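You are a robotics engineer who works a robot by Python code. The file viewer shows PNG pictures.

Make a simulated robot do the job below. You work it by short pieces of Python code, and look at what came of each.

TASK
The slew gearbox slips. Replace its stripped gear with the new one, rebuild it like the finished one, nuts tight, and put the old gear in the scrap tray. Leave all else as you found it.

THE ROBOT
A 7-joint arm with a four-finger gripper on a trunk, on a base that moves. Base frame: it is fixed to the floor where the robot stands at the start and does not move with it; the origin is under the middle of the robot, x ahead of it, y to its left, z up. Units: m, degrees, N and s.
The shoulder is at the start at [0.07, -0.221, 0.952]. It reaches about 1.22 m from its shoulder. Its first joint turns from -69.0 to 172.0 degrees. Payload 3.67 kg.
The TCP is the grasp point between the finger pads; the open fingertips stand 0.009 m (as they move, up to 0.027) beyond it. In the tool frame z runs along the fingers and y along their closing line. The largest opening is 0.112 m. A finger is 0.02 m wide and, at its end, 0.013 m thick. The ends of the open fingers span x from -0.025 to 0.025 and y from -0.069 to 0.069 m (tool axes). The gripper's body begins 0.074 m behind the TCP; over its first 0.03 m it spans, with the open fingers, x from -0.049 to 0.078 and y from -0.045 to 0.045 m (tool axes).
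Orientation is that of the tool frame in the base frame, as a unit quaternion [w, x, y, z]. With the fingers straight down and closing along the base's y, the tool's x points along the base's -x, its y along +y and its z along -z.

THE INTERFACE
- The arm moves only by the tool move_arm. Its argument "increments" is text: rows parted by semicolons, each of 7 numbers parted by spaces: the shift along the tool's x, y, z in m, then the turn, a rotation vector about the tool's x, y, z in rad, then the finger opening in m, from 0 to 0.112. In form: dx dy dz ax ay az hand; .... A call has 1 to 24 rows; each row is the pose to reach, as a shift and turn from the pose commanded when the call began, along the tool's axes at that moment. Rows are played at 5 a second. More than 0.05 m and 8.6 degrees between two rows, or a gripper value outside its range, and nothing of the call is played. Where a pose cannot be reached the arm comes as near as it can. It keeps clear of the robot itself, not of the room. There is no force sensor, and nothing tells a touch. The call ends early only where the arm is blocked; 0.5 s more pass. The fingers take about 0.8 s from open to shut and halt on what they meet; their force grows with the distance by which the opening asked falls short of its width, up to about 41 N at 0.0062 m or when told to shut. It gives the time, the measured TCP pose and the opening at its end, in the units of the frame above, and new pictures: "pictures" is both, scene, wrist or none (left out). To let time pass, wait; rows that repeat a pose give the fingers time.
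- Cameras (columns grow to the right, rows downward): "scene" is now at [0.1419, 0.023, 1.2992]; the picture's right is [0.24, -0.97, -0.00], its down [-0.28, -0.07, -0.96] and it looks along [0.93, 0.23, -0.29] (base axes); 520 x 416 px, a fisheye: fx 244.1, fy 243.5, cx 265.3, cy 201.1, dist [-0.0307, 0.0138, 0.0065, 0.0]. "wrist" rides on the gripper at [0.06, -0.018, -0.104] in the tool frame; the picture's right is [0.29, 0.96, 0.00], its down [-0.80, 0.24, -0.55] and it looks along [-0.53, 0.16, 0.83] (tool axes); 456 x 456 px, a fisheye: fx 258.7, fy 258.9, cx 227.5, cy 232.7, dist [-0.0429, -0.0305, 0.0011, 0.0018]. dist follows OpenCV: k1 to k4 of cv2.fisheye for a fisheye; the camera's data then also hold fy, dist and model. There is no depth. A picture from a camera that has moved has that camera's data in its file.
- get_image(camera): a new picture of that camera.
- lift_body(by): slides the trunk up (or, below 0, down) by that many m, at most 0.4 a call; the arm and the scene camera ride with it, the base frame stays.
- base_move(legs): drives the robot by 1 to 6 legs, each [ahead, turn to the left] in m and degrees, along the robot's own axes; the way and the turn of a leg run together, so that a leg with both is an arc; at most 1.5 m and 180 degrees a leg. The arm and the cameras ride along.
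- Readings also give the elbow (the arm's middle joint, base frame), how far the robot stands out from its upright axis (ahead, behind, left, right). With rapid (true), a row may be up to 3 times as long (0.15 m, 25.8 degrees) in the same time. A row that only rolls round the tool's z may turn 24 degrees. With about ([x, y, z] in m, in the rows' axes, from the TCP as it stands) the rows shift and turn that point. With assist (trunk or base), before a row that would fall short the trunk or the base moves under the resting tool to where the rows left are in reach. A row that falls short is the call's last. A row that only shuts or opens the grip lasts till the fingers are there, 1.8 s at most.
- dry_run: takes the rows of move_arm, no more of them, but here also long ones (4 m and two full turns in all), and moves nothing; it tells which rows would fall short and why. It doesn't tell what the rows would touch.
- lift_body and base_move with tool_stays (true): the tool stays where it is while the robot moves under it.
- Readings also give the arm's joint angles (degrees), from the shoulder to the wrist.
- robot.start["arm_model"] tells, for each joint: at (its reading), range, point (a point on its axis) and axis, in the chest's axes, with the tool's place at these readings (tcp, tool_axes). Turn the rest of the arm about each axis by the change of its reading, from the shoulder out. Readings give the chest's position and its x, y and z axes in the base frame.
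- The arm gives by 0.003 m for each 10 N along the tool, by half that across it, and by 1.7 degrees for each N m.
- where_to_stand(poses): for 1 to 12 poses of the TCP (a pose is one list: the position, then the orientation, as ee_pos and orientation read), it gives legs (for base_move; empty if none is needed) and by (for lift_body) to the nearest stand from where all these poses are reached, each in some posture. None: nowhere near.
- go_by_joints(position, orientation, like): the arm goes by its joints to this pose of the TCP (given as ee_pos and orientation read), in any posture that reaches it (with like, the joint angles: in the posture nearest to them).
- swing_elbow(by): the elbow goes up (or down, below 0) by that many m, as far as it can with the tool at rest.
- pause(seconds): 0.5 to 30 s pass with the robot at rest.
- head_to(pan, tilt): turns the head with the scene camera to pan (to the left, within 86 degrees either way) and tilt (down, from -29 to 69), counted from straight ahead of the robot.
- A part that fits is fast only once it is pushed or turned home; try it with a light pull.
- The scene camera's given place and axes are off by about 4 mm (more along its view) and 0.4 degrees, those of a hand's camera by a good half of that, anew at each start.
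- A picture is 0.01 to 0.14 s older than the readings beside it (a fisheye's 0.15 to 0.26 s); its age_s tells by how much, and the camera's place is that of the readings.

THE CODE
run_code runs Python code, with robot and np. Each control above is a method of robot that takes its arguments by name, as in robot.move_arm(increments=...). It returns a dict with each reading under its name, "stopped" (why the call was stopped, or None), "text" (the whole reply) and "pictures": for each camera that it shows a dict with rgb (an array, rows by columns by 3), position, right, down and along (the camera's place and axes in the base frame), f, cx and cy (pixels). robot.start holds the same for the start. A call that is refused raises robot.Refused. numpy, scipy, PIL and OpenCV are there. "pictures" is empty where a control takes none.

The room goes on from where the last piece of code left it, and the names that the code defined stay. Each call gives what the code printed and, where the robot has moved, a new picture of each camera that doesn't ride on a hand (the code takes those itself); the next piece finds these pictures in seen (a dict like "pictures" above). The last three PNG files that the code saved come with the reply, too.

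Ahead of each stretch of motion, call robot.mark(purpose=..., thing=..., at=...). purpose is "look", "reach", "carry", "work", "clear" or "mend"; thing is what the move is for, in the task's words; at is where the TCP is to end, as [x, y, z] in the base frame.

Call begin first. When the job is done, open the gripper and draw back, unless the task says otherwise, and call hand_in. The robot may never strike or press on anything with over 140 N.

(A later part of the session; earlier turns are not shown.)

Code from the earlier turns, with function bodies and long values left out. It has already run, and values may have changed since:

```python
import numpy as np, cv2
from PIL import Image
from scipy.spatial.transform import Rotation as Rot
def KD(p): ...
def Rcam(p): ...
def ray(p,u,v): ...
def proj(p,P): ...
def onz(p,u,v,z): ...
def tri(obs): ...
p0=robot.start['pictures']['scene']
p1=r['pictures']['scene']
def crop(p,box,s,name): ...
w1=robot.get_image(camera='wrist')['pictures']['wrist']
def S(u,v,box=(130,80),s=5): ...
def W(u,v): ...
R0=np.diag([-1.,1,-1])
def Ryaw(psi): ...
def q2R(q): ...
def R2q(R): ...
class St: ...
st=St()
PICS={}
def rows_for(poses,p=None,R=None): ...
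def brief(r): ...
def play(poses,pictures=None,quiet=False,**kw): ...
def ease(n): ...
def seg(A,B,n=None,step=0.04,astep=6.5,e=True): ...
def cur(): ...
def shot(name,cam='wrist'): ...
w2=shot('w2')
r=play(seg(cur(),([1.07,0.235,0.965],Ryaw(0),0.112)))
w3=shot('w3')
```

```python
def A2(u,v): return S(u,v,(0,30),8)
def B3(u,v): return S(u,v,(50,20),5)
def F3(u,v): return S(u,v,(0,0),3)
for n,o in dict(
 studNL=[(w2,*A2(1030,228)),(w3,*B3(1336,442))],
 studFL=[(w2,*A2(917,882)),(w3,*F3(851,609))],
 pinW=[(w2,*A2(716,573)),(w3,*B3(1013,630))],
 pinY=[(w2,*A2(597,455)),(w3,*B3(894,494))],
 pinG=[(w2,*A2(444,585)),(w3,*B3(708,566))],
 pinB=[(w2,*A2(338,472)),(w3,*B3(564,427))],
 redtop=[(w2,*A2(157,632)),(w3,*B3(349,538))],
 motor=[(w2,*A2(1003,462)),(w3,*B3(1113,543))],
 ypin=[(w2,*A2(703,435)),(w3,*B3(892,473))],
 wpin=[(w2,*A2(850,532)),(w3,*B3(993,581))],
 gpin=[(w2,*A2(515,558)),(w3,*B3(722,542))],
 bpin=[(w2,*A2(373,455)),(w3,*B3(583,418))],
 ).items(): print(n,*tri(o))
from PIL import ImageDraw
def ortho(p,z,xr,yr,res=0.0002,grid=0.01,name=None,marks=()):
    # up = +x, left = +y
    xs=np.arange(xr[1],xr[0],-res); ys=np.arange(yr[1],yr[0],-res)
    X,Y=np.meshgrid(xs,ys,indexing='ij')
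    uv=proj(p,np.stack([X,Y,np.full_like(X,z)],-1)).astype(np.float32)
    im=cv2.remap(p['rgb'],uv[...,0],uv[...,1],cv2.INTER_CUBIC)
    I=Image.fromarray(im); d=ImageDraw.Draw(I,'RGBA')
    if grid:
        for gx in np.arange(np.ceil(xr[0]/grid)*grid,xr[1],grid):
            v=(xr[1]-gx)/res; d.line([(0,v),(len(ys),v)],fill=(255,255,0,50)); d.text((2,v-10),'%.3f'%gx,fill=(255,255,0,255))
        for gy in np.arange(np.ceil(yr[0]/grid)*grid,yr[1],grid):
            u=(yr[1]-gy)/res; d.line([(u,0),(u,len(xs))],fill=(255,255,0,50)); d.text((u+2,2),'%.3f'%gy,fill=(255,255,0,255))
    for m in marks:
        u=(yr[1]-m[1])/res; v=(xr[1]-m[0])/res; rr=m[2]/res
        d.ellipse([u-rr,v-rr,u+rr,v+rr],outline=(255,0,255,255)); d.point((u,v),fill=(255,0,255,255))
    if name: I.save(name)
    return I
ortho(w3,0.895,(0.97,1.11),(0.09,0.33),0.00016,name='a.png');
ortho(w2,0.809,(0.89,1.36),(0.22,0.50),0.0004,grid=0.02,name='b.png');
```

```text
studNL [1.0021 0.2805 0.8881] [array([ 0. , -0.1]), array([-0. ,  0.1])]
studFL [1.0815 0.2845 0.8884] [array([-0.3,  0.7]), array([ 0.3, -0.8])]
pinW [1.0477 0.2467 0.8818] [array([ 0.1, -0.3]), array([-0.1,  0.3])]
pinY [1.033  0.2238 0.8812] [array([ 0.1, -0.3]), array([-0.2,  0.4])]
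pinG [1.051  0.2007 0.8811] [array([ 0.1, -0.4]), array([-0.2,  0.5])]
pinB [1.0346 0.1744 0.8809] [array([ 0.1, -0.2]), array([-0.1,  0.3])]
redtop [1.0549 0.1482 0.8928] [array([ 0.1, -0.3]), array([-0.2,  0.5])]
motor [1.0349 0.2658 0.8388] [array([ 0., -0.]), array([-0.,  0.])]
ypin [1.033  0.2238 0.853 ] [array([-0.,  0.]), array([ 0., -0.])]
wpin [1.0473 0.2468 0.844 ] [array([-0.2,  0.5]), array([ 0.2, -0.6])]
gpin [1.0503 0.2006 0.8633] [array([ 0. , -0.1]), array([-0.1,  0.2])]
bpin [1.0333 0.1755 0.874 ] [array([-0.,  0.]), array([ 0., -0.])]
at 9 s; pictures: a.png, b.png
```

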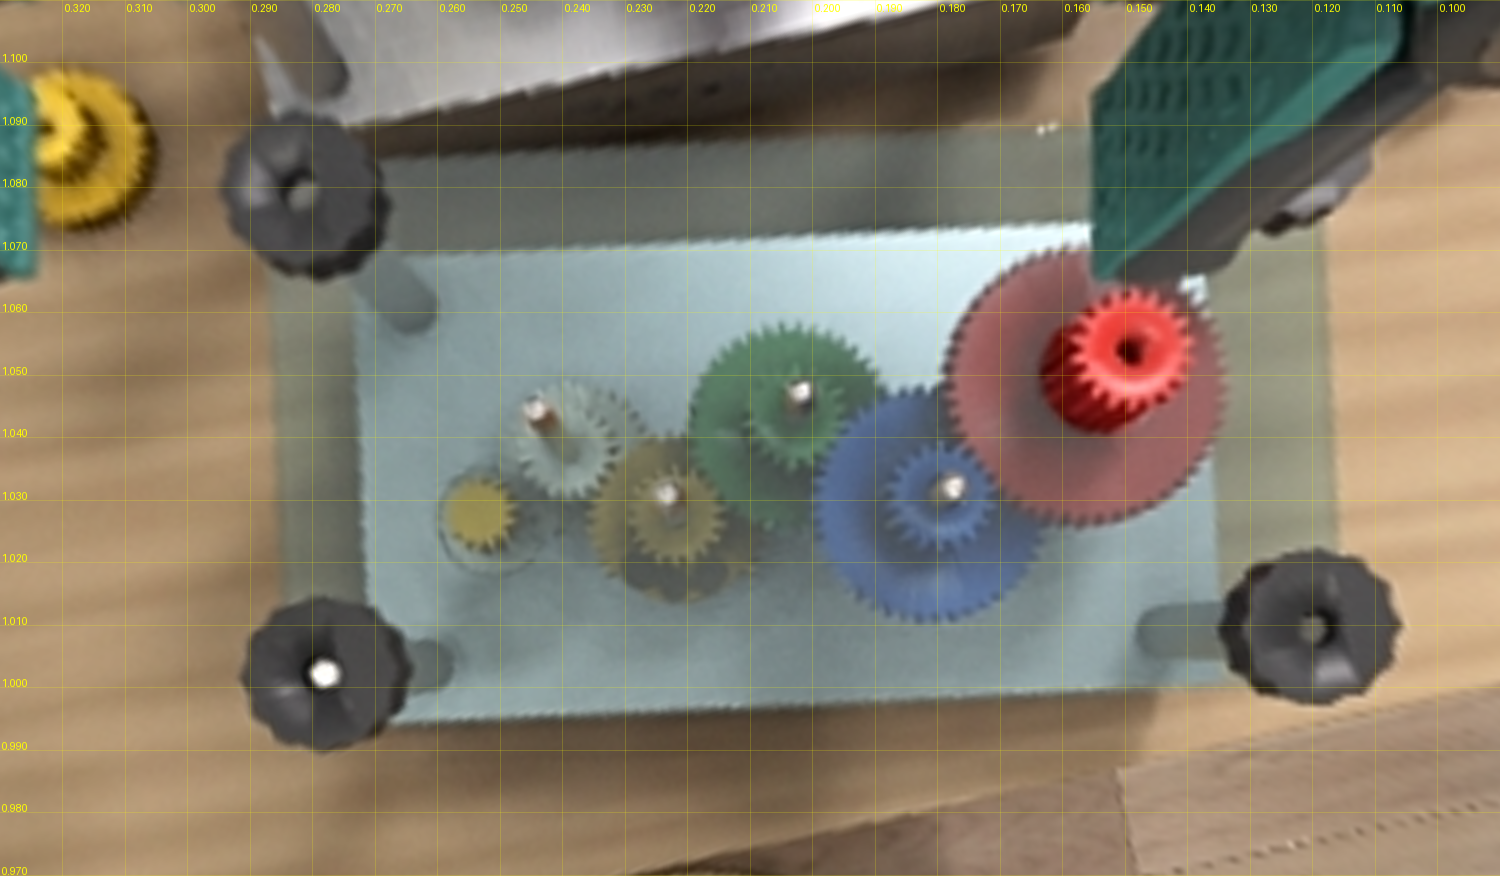

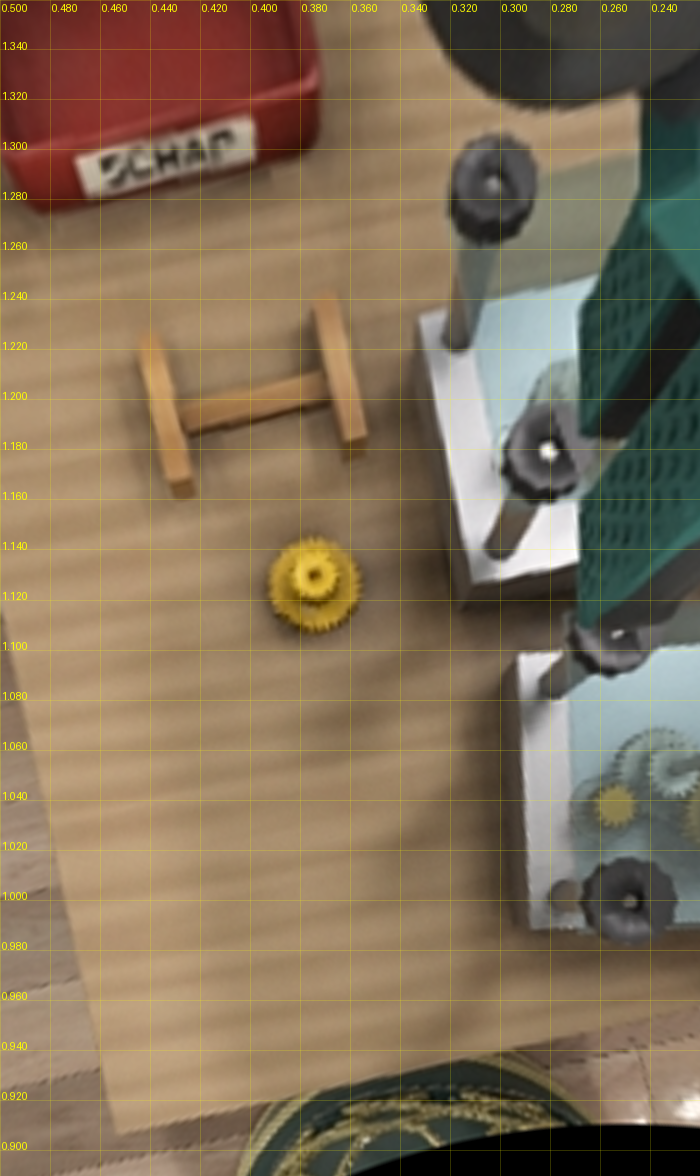

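```python
for w in (w2,w3):
    print(w['eR'].T@(w['position']-w['ee']), (w['eR'].T@Rcam(w)).T)
def toolcam(w):
    c=dict(w); c['position']=w['eR'].T@(w['position']-w['ee']); R=w['eR'].T@Rcam(w)
    c['right'],c['down'],c['along']=R[:,0],R[:,1],R[:,2]; return c
tc=toolcam(w3)
def onplane(p,u,v,ax,val):
    d=ray(p,u,v); o=np.array(p['position']); return o+d*(val-o[ax])/d[ax]
crop(w3,(20,130,140,280),8,'a.png'); crop(w3,(290,190,410,340),8,'b.png')
p3=shot('p3','scene')
ortho(p1,0.809,(0.85,1.5),(-0.3,0.6),0.0007,grid=0.05,name='c.png');
```

```text
[ 0.0607 -0.0201 -0.1046] [[ 0.2887  0.9574 -0.0002]
 [-0.798   0.2405 -0.5526]
 [-0.5291  0.1597  0.8334]]
[ 0.0627 -0.0193 -0.1051] [[ 0.2876  0.9577  0.0018]
 [-0.7969  0.2404 -0.5542]
 [-0.5312  0.158   0.8324]]
at 9 s; pictures: a.png, b.png, c.png
```

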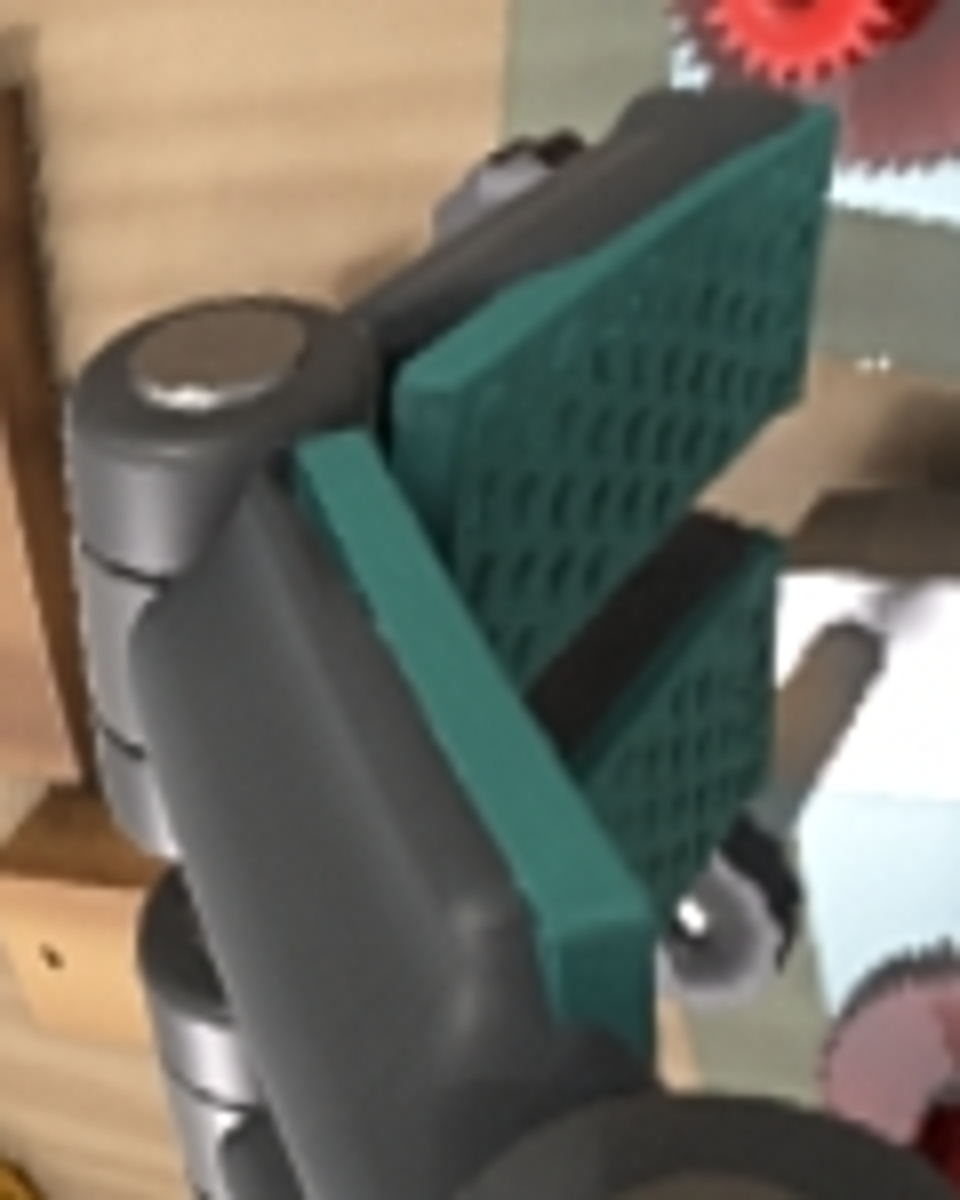

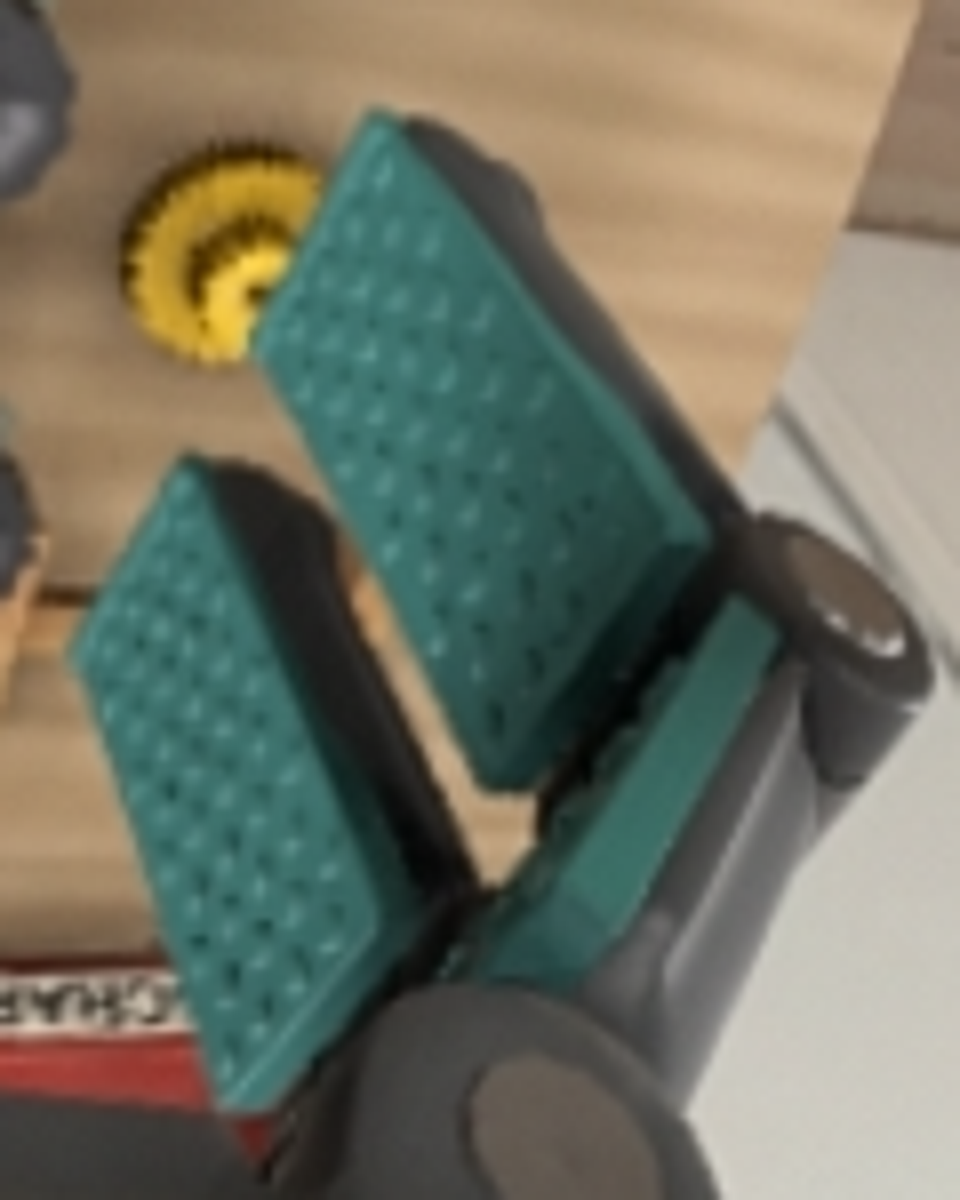

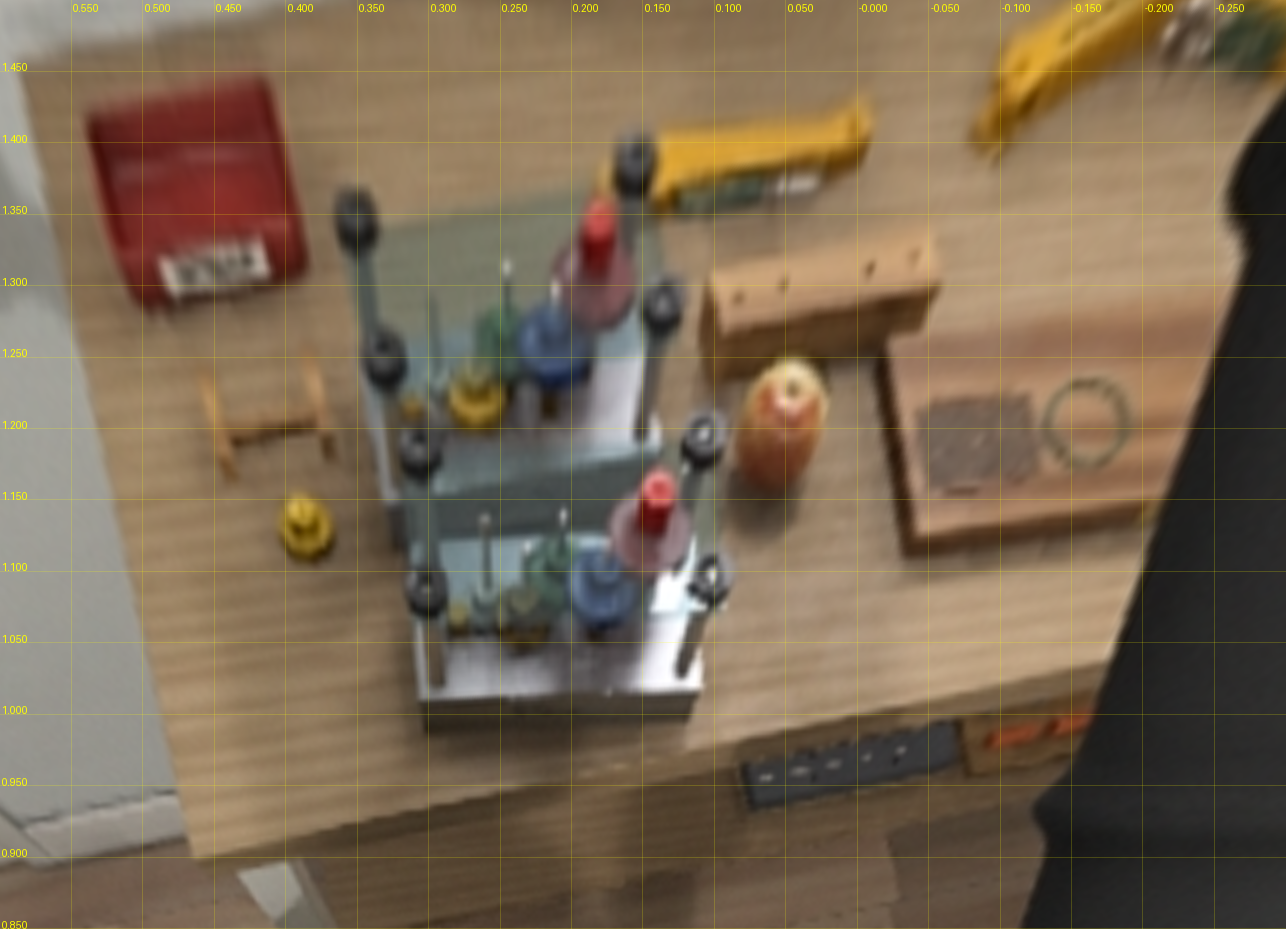

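```python
g=robot.get_image(camera='wrist'); print({k:v for k,v in g.items() if k!='pictures'})
print(g['pictures']['wrist']['position'],w3['position'], g['pictures']['wrist']['along'],w3['along'])
w3b=dict(g['pictures']['wrist'])
print(np.abs(w3b['rgb'].astype(int)-w3['rgb']).mean())
sh,_=cv2.phaseCorrelate(cv2.cvtColor(w3['rgb'][30:160,120:340],cv2.COLOR_RGB2GRAY).astype(np.float32),cv2.cvtColor(w3b['rgb'][30:160,120:340],cv2.COLOR_RGB2GRAY).astype(np.float32)); print(sh)
print(st.last['text'])
tc=toolcam(w3); tc['position']=np.array([0.06,-0.018,-0.104])
for n,(u,v),y in [('Ln out',S(836,108,(20,130),8),-0.056),('Ln in',S(803,402,(20,130),8),-0.056),('Lf in',S(782,545,(20,130),8),-0.056),('Lf out',S(770,775,(20,130),8),-0.056),('Ln top',S(455,385,(20,130),8),-0.056),
   ('Rn out',S(372,108,(290,190),8),0.056),('Rn in',S(248,343,(290,190),8),0.056),('Rf in',S(183,455,(290,190),8),0.056),('Rf out',S(68,655,(290,190),8),0.056),('Rf top',S(220,1105,(290,190),8),0.056)]:
    print(n,onplane(tc,u,v,1,y))
```

```text
{'stopped': None, 'text': 'taken', 'taken': ''}
[1.0071 0.2151 1.0691] [1.0071 0.2151 1.0691] [ 0.5312  0.1613 -0.8317] [ 0.5312  0.1613 -0.8317]
8.113013940186724
(0.4951904579760935, 0.4972289868289721)
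clock: 9.2
ee_pos: [1.0698, 0.2348, 0.9641]
orientation: [0.0, 0.0, 1.0, 0.002]
width: 0.112
joint angles: [117.8, 33.8, 87.0, 116.4, 116.2, 90.8, -97.4]
elbow: [0.9731, -0.2373, 1.159]
joints allow a turn about the tool's z of: [310.0, -80.0]
trunk travel left (down, up): [-0.4, 0.44]
robot x, y, heading: [0.4992, 0.2362, 0.3]
stands out: [0.618, 0.28, 0.3, 0.557]
chest position: [0.5019, 0.2398, 0.952]
chest axes: [[1.0, 0.0069, -0.0003], [-0.0069, 1.0, 0.0002], [0.0003, -0.0002, 1.0]]
head pan, tilt: [2.9, 41.9]
Ln out [ 0.0237 -0.056   0.0046]
Ln in [ 0.0044 -0.056   0.0058]
Lf in [-0.005  -0.056   0.0045]
Lf out [-0.0232 -0.056   0.0052]
Ln top [ 0.0245 -0.056  -0.0389]
Rn out [0.0202 0.056  0.0147]
Rn in [0.0001 0.056  0.0146]
Rf in [-0.0106  0.056   0.0148]
Rf out [-0.031   0.056   0.0144]
Rf top [-0.0283  0.056  -0.0321]
at 9 s; pictures: none, as the robot has not moved
```

```python
r=robot.pause(seconds=0.5); print(r['text']); st.last=r
w3c=shot('w3c'); print(w3c['position'],w3c['eR'].T@(w3c['position']-w3c['ee']))
def gray(p): return cv2.cvtColor(p['rgb'],cv2.COLOR_RGB2GRAY).astype(np.float32)
win=cv2.createHanningWindow((256,128),cv2.CV_32F)
for a,b in((w3,w3b),(w3,w3c)):
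    print(cv2.phaseCorrelate(gray(a)[30:158,100:356].copy(),gray(b)[30:158,100:356].copy(),win), a['rgb'].mean(),b['rgb'].mean())
```

```text
clock: 9.7
ee_pos: [1.0697, 0.2349, 0.9644]
orientation: [0.0, 0.0, 1.0, 0.001]
width: 0.112
joint angles: [117.8, 33.7, 87.0, 116.3, 116.2, 90.9, -97.3]
elbow: [0.976, -0.2367, 1.1616]
trunk travel left (down, up): [-0.4, 0.44]
robot x, y, heading: [0.4992, 0.2362, 0.3]
stands out: [0.618, 0.28, 0.3, 0.556]
chest position: [0.5017, 0.2397, 0.952]
chest axes: [[1.0, 0.0064, -0.0002], [-0.0064, 1.0, 0.0003], [0.0002, -0.0003, 1.0]]
head pan, tilt: [2.9, 41.9]
[1.008  0.2159 1.0688] [ 0.0617 -0.0188 -0.1044]
((-0.01711276601844247, -0.006704937697477931), 0.9841297223465517) 102.03677253257412 93.95142415615061
((2.7278229273085515, -0.26561412840953835), 0.9481551658827811) 102.03677253257412 93.94932896019289
at 10 s; pictures: scene
```

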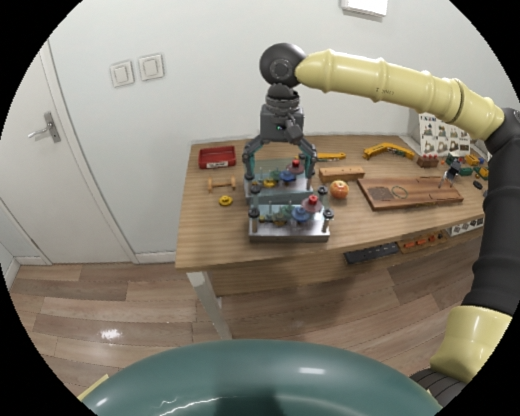

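```python
def settle_shot(name,t=0.5):
    r=robot.pause(seconds=t); st.last=r; 
    p=shot(name); p['r']={k:v for k,v in r.items() if k!='pictures'}
    print(name,'ee',r['ee_pos'],'err',np.round((np.array(r['ee_pos'])-st.p)*1000,1),'roterr',np.round(np.degrees(Rot.from_matrix(p['eR']@st.R.T).as_rotvec()),2),'w',r['width'],'cam in tool',p['eR'].T@(p['position']-p['ee']))
    return p
st.yaw=0.
def yseg(P,yaw,w,n=None,step=0.04,astep=7.3,e=True,start=None):
    p0_,y0,w0=(st.p,st.yaw,st.w) if start is None else start
    P=np.asarray(P,float); p0_=np.asarray(p0_,float)
    if n is None: n=max(1,int(np.ceil(max(np.linalg.norm(P-p0_)/step,abs(yaw-y0)/astep)*(1.08 if e else 1))))
    ts=ease(n) if e else np.arange(1,n+1)/n
    return [(p0_+(P-p0_)*t,y0+(yaw-y0)*t,w0+(w-w0)*t) for t in ts]
def yplay(L,**kw):
    for i in range(0,len(L),24):
        part=L[i:i+24]
        r=play([(p,Ryaw(y),w) for p,y,w in part],**kw); st.yaw=part[-1][1]
        if r['stopped']: break
    return r
robot.mark(purpose='reach',thing='near-left nut',at=[1.002,0.2805,0.91])
yplay(yseg([1.05,0.245,0.955],-90,0.098))
w4=settle_shot('w4'); crop(w4,(0,0,456,400),3,'a.png')
yplay(yseg([1.025,0.26,0.95],-180,0.07))
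w5=settle_shot('w5'); crop(w5,(0,0,456,400),3,'b.png')
```

```text
t 12.8 pos [1.0497, 0.2443, 0.9552] err mm [-0.3 -0.7  0.2] yaw -90.2 tilt 0.2 roterr [-0.16 -0.   -0.16] w 0.0984 q [129.8, 31.3, 73.5, 118.7, 122.4, 80.1, -9.9] stop None
w4 ee [1.0498, 0.2442, 0.955] err [-0.2 -0.8  0. ] roterr [ 0.  0. -0.] w 0.0984 cam in tool [ 0.0578 -0.0197 -0.1042]
t 16.3 pos [1.0252, 0.2576, 0.9496] err mm [ 0.2 -2.4 -0.4] yaw 179.9 tilt 0.2 roterr [-0.    0.23 -0.11] w 0.0708 q [144.3, 24.6, 58.8, 120.9, 133.2, 67.1, 73.4] stop None
w5 ee [1.0256, 0.2574, 0.9492] err [ 0.6 -2.6 -0.8] roterr [-0.    0.34 -0.  ] w 0.0708 cam in tool [ 0.0596 -0.0175 -0.1055]
at 17 s; pictures: scene, a.png, b.png
```

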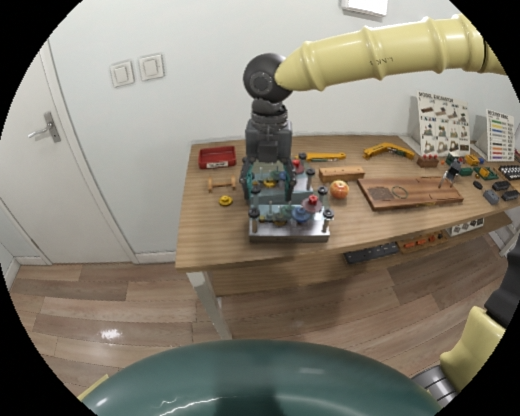

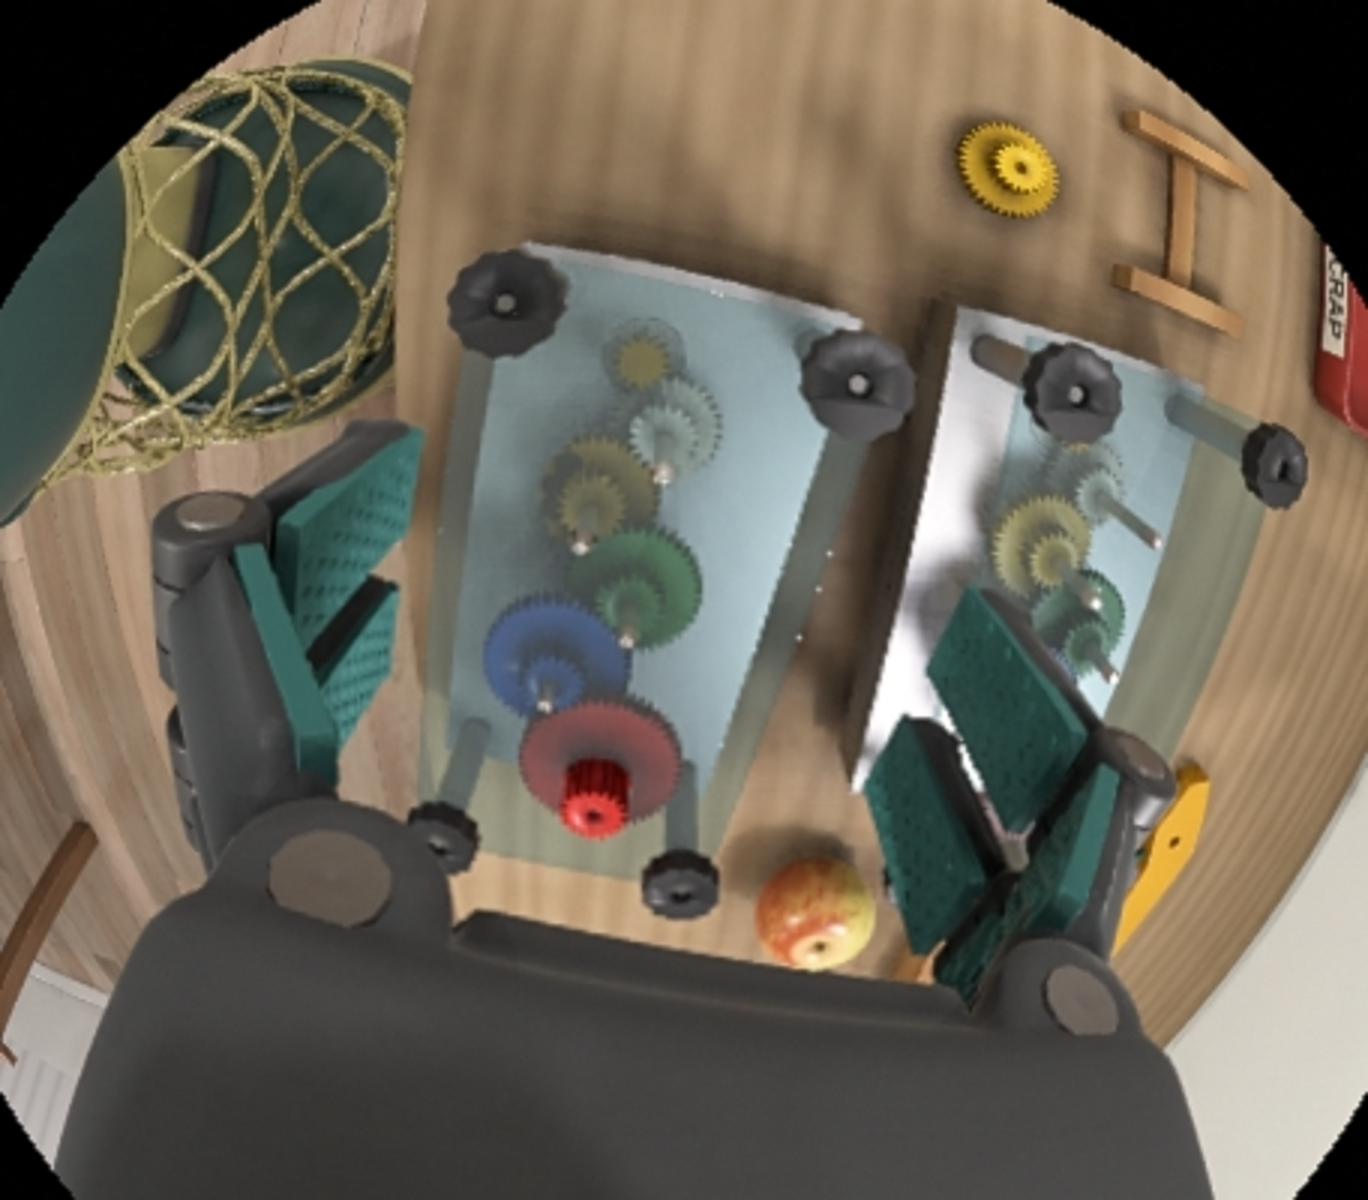

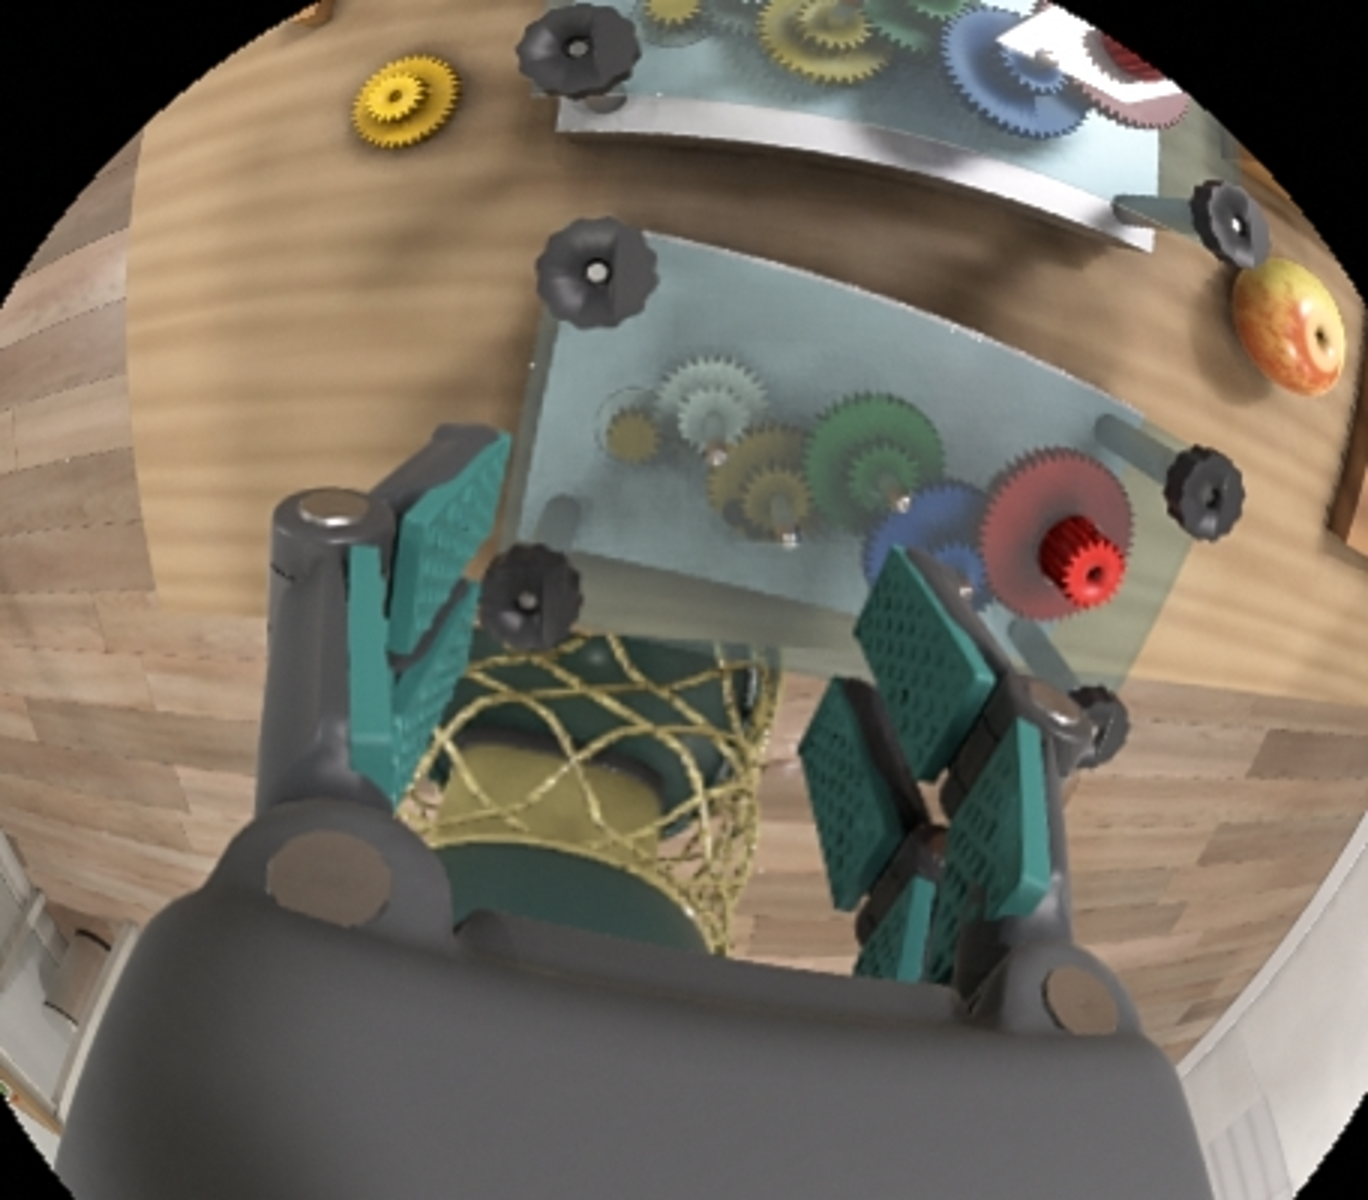

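```python
def patches(items,name,h=8,s=16,cols=5):
    n=len(items); rows=(n+cols-1)//cols; sz=(2*h+1)*s
    I=Image.new('RGB',(cols*(sz+4),rows*(sz+4))); d=ImageDraw.Draw(I,'RGBA')
    for i,(lab,p,(u,v)) in enumerate(items):
        g=(np.arange(sz)-(sz-1)/2)/s
        U,V=np.meshgrid(u+g,v+g)
        im=cv2.remap(p['rgb'],U.astype(np.float32),V.astype(np.float32),cv2.INTER_CUBIC)
        x0=(i%cols)*(sz+4); y0=(i//cols)*(sz+4)
        I.paste(Image.fromarray(im),(x0,y0)); c=(sz-1)/2
        for a,b in (((c-sz/2,c),(c-10,c)),((c+10,c),(c+sz/2,c)),((c,c-sz/2),(c,c-10)),((c,c+10),(c,c+sz/2))):
            d.line([(x0+a[0],y0+a[1]),(x0+b[0],y0+b[1])],fill=(255,0,255,150))
        d.text((x0+3,y0+3),lab,fill=(255,255,0,255))
    I.save(name)
def blob(p,u,v,r=4.0,sign=1,it=4,frac=0.5):
    g=gray(p)*sign
    for _ in range(it):
        gg=np.arange(-r,r+.01,0.125); U,V=np.meshgrid(u+gg,v+gg)
        a=cv2.remap(g,U.astype(np.float32),V.astype(np.float32),cv2.INTER_CUBIC)
        m=(U-u)**2+(V-v)**2<=r*r
        lo=np.percentile(a[m],20); hi=a[m].max(); t=lo+frac*(hi-lo)
        wt=np.clip((a-t)/(0.3*(hi-lo))+0.5,0,1)*m
        u=(wt*U).sum()/wt.sum(); v=(wt*V).sum()/wt.sum()
    return u,v
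OBS={}
def add(pn,f,uv,sign=1,r=4.0,refine=True):
    OBS[(pn,f)]=blob(PICS[pn],*uv,r=r,sign=sign) if refine else tuple(uv)
sh=np.array([2.7,-0.3])
for f,uv in dict(NL=B3(1336,442),FL=F3(851,609),NR=B3(237,238),W=B3(1013,630),Y=B3(894,494),G=B3(708,566),B=B3(564,427)).items(): add('w3c',f,np.array(uv)+sh)
add('w3c','R',np.array(B3(349,538))+sh,-1)
for f,uv in dict(NL=(505,303),FL=(858,383),W=(663,474),Y=(581,546),G=(627,640),B=(544,706),NL2=(1076,394)).items(): add('w4',f,F3(*uv))
add('w4','R',F3(592,816),-1); add('w4','new',F3(1022,168),-1,r=3)
for f,uv in dict(NL=(527,600),FL=(597,272),W=(718,457),Y=(789,539),G=(903,503),NL2=(577,48)).items(): add('w5',f,F3(*uv))
add('w5','R',F3(1096,573),-1); add('w5','new',F3(395,95),-1,r=3)
patches([(k[0]+' '+k[1],PICS[k[0]],v) for k,v in OBS.items()],'a.png')
```

```text
at 17 s; pictures: a.png
```

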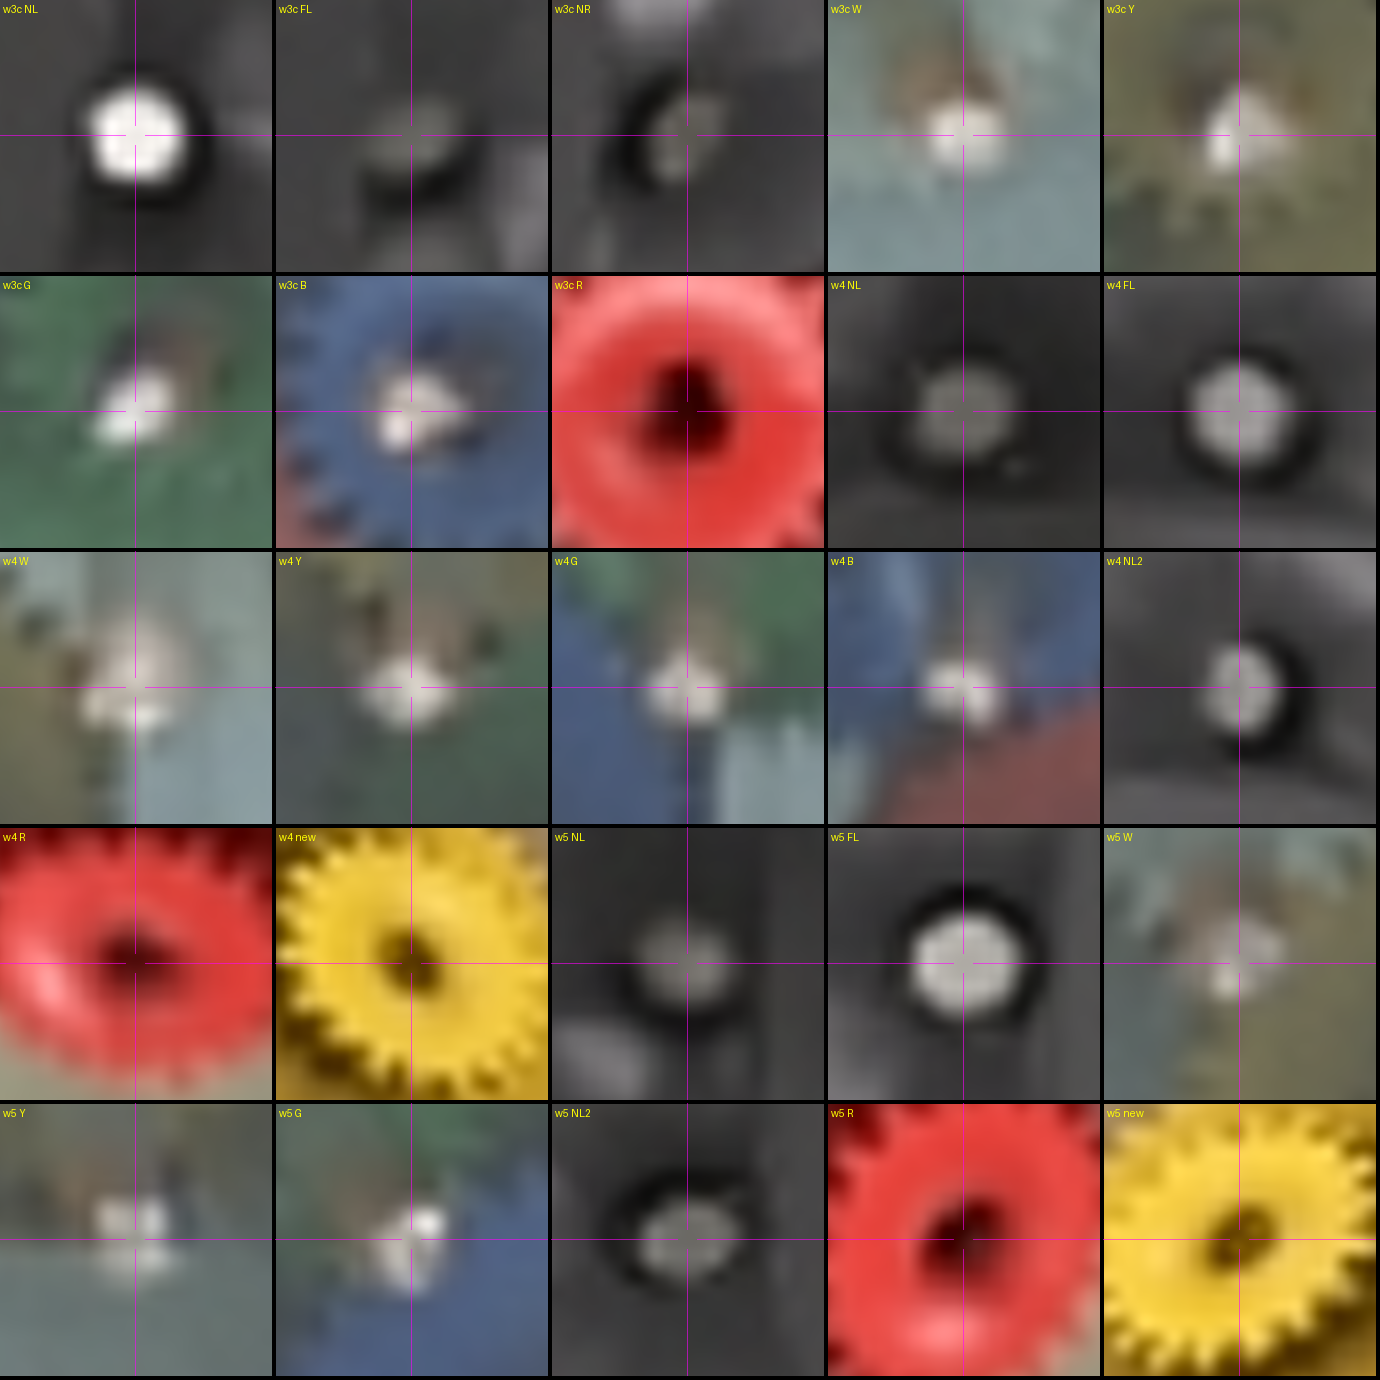

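```python
yplay(yseg([1.003,0.281,0.935],-262,0.045))
w6=settle_shot('w6'); crop(w6,(0,0,456,400),3,'a.png')
print(st.last['text'])
from scipy.optimize import least_squares
Rc_nom=np.mean([PICS[n]['eR'].T@Rcam(PICS[n]) for n in ('w3c','w4','w5','w6')],0); u_,s_,vt_=np.linalg.svd(Rc_nom); Rc_nom=u_@vt_
tc_nom=np.array([0.06,-0.018,-0.104])
def mkcam(p,x,dp=np.zeros(6),src='ee'):
    c=dict(p)
    if src=='ee': ee,eR=p['ee'],p['eR']
    elif src=='cmd': ee,eR=p['cmd'][0],p['cmd'][1]
    else:
        eR=Rcam(p)@Rc_nom.T; ee=np.array(p['position'])-eR@tc_nom
    eR=Rot.from_rotvec(dp[3:]).as_matrix()@eR; ee=ee+dp[:3]
    R=eR@Rot.from_rotvec(x[3:6]).as_matrix()@Rc_nom
    c['position']=ee+eR@(tc_nom+x[:3]); c['right'],c['down'],c['along']=R[:,0],R[:,1],R[:,2]
    return c
def BA(src='ee',sp=0.0002,sr=0.0008,verbose=True,obs=None):
    obs=OBS if obs is None else obs
    pn=sorted({k[0] for k in obs}); fs=sorted({k[1] for k in obs if sum(kk[1]==k[1] for kk in obs)>1})
    X0=[tri([(PICS[k[0]],*v) for k,v in obs.items() if k[1]==f])[0] for f in fs]
    def un(z): return z[:6],z[6:6+6*len(pn)].reshape(-1,6),z[6+6*len(pn):].reshape(-1,3)
    def res(z):
        x,dp,X=un(z); out=[]
        for i,n in enumerate(pn):
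            c=mkcam(PICS[n],x,dp[i],src); ks=[k for k in obs if k[0]==n and k[1] in fs]
            if ks: out+=list(((proj(c,X[[fs.index(k[1]) for k in ks]])-np.array([obs[k] for k in ks]))/0.3).ravel())
        return np.r_[out,x[:3]/0.002,x[3:]/0.004,dp[:,:3].ravel()/sp,dp[:,3:].ravel()/sr]
    s=least_squares(res,np.r_[np.zeros(6+6*len(pn)),np.ravel(X0)],x_scale=0.001,loss='soft_l1')
    x,dp,X=un(s.x)
    if verbose:
        print(src,'cost',s.cost,'x',x[:3]*1000,np.degrees(x[3:]))
        for n,d in zip(pn,dp): print('  ',n,np.round(d[:3]*1000,2),np.round(np.degrees(d[3:]),2))
        for f,P in zip(fs,X): print('  ',f,P)
    return x,dict(zip(pn,dp)),dict(zip(fs,X))
for src in('ee','cam','cmd'): BA(src)
```

```text
t 19.9 pos [1.0031, 0.2806, 0.9346] err mm [ 0.1 -0.4 -0.4] yaw 97.9 tilt 0.2 roterr [ 0.01 -0.16 -0.13] w 0.0445 q [152.4, 16.9, 51.1, 122.9, 141.7, 57.5, 150.6] stop None
w6 ee [1.003, 0.2809, 0.9346] err [ 0.  -0.1 -0.4] roterr [ 0.01 -0.16  0.03] w 0.0445 cam in tool [ 0.0629 -0.0164 -0.1041]
clock: 20.4
ee_pos: [1.003, 0.2809, 0.9346]
orientation: [-0.001, 0.755, -0.656, 0.001]
width: 0.0445
joint angles: [152.4, 16.9, 51.1, 122.9, 141.7, 57.5, 150.6]
elbow: [0.8301, -0.102, 1.3931]
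trunk travel left (down, up): [-0.4, 0.44]
robot x, y, heading: [0.4992, 0.2362, 0.3]
stands out: [0.563, 0.28, 0.3, 0.434]
chest position: [0.5006, 0.2405, 0.952]
chest axes: [[1.0, 0.0066, -0.0001], [-0.0066, 1.0, 0.0002], [0.0001, -0.0002, 1.0]]
head pan, tilt: [2.9, 41.9]
ee cost 15.023995679120546 x [5.3862 0.9054 0.0171] [ 0.0868  0.1493 -0.1929]
   w3c [-0.32 -0.01 -0.  ] [-0.    0.01 -0.01]
   w4 [ 0.39 -0.2  -0.05] [-0.01 -0.01  0.01]
   w5 [-0.01  0.25  0.05] [ 0.01 -0.    0.01]
   B [1.0307 0.1768 0.8719]
   FL [1.0811 0.2921 0.8776]
   G [1.0484 0.2041 0.8712]
   NL [0.9969 0.2878 0.8788]
   NL2 [1.1367 0.3134 0.8772]
   R [1.0528 0.1487 0.8825]
   W [1.0445 0.2526 0.8717]
   Y [1.0294 0.2285 0.8723]
   new [1.1316 0.3895 0.7952]
cam cost 9.764294087126917 x [0.8074 3.4892 0.0234] [-0.0435  0.0581 -0.0704]
   w3c [-0.07 -0.01  0.  ] [-0.    0.   -0.01]
   w4 [ 0.09 -0.05  0.  ] [-0.   -0.    0.02]
   w5 [-0.01  0.06 -0.01] [ 0.    0.   -0.01]
   B [1.0316 0.1824 0.8909]
   FL [1.0772 0.2865 0.8969]
   G [1.0477 0.2071 0.8903]
   NL [1.0014 0.2828 0.8975]
   NL2 [1.1267 0.3054 0.8975]
   R [1.0515 0.1567 0.9002]
   W [1.0443 0.251  0.891 ]
   Y [1.0306 0.2292 0.8914]
   new [1.1219 0.3724 0.826 ]
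cmd cost 12.40093289908297 x [7.1829 1.079  0.0008] [-0.0635  0.0156 -0.0025]
   w3c [0.01 0.06 0.06] [ 0.    0.   -0.01]
   w4 [-0.08 -0.04  0.06] [-0.  0.  0.]
   w5 [ 0.07 -0.02 -0.14] [-0.  0.  0.]
   B [1.0305 0.1766 0.8687]
   FL [1.0822 0.2941 0.8747]
   G [1.0486 0.2044 0.8682]
   NL [0.9963 0.29   0.8757]
   NL2 [1.139  0.3156 0.8746]
   R [1.0529 0.1479 0.88  ]
   W [1.0448 0.2539 0.8684]
   Y [1.0293 0.2294 0.8692]
   new [1.1343 0.3929 0.7908]
at 20 s; pictures: scene, a.png
```

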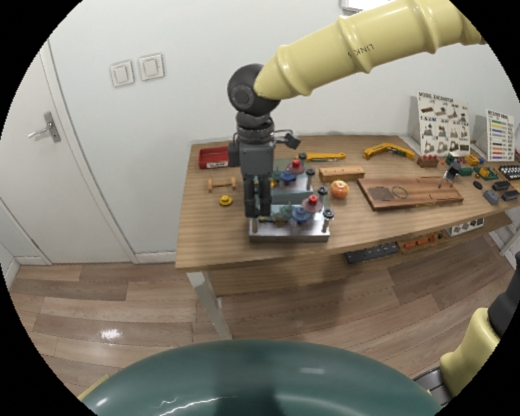

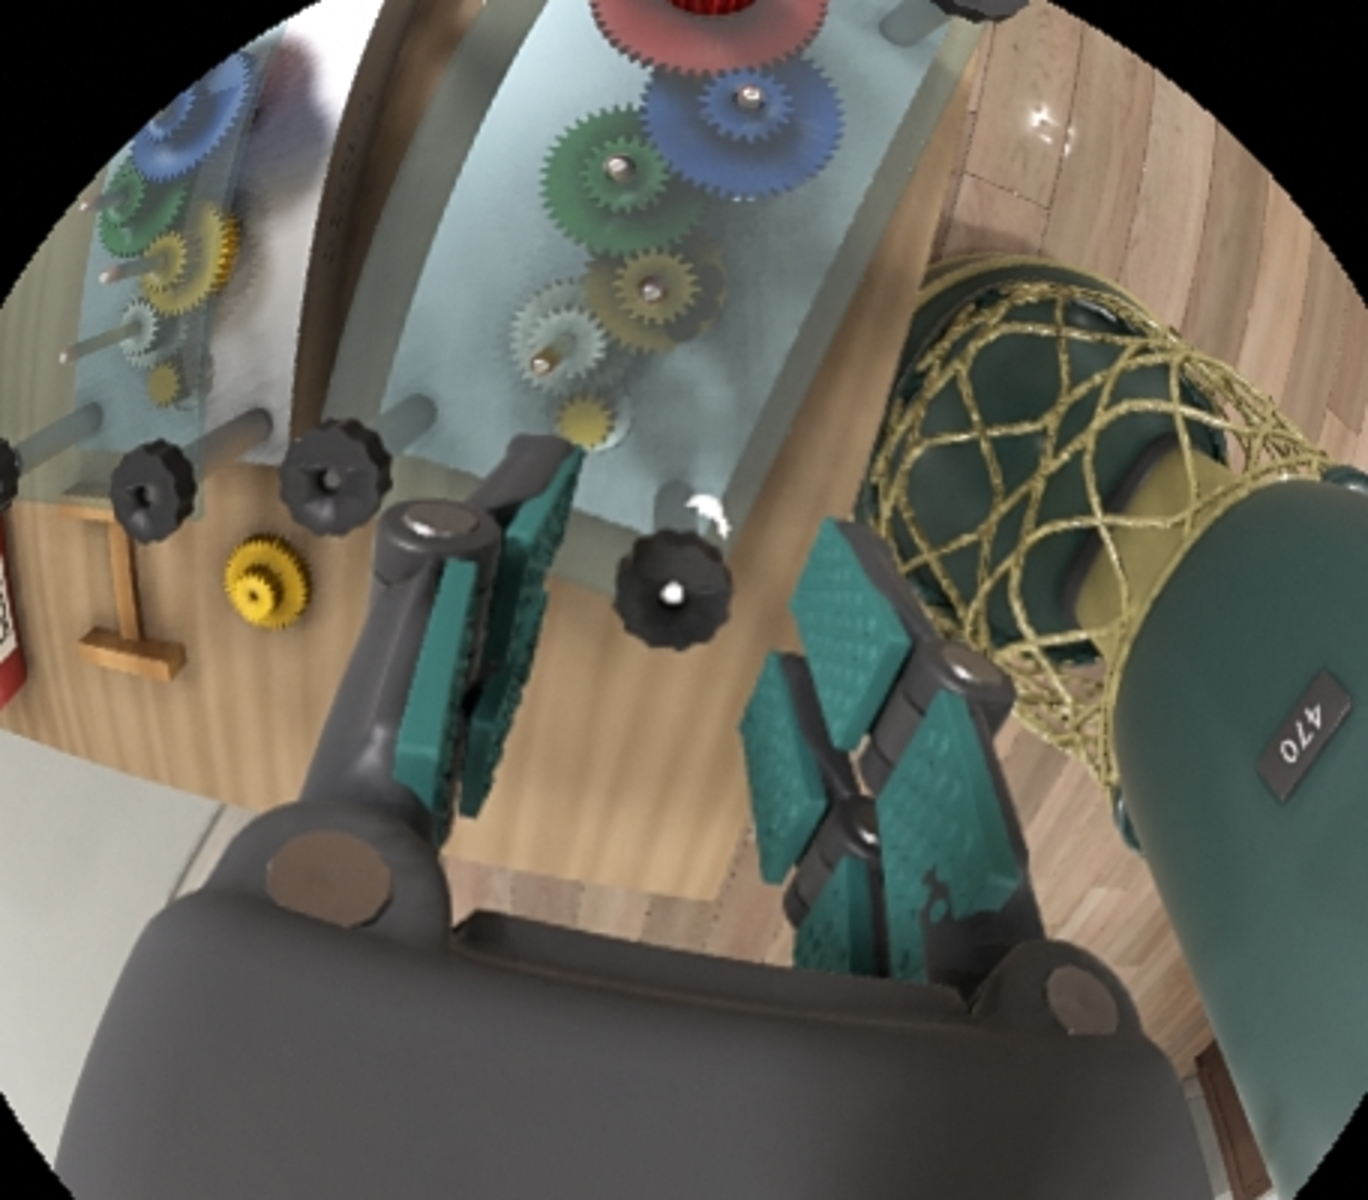

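```python
for f,uv in dict(NL=(672,593),FL=(329,480),W=(541,364),Y=(652,291),G=(618,167),B=(750,97)).items(): add('w6',f,F3(*uv))
add('w6','new',F3(254,597),-1,r=3)
add('w1','NL',W(104,213),r=2.5); add('w1','FL',W(97,318),r=2.5)
add('w2','NL',A2(1030,228),r=3); add('w2','NL2',F3(380,586),r=3); add('w2','new',F3(607,534),-1,r=2.5)
for f,uv in dict(W=A2(716,573),Y=A2(597,455),G=A2(444,585),B=A2(338,472)).items(): add('w2',f,uv,r=3)
add('w2','R',A2(157,632),-1,r=2.5)
patches([(k[0]+' '+k[1],PICS[k[0]],v) for k,v in OBS.items() if k[0] in('w6','w1','w2')],'a.png')
FC={}
FC['w3c']=dict(Ln_o=S(836,108,(20,130),8),Ln_i=S(803,402,(20,130),8),Lf_i=S(782,545,(20,130),8),Lf_o=S(770,775,(20,130),8),Rn_o=S(372,108,(290,190),8),Rn_i=S(248,343,(290,190),8),Rf_i=S(183,455,(290,190),8),Rf_o=S(68,655,(290,190),8))
FC['w4']={k:F3(*v) for k,v in dict(Ln_o=(423,430),Ln_i=(408,538),Lf_i=(398,590),Lf_o=(389,674),Rn_o=(971,589),Rn_i=(927,671),Rf_i=(904,716),Rf_o=(863,787)).items()}
FC['w5']={k:F3(*v) for k,v in dict(Ln_o=(510,434),Rn_o=(895,547),Rn_i=(853,631),Rf_i=(835,678),Rf_o=(798,750)).items()}
FC['w6']={k:F3(*v) for k,v in dict(Ln_o=(584,450),Rn_o=(826,518),Rn_i=(789,602),Rf_i=(771,652),Rf_o=(740,726)).items()}
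patches([(n+' '+k,PICS[n],v) for n in FC for k,v in FC[n].items()],'b.png',h=8,s=12,cols=7)
```

```text
at 20 s; pictures: a.png, b.png
```

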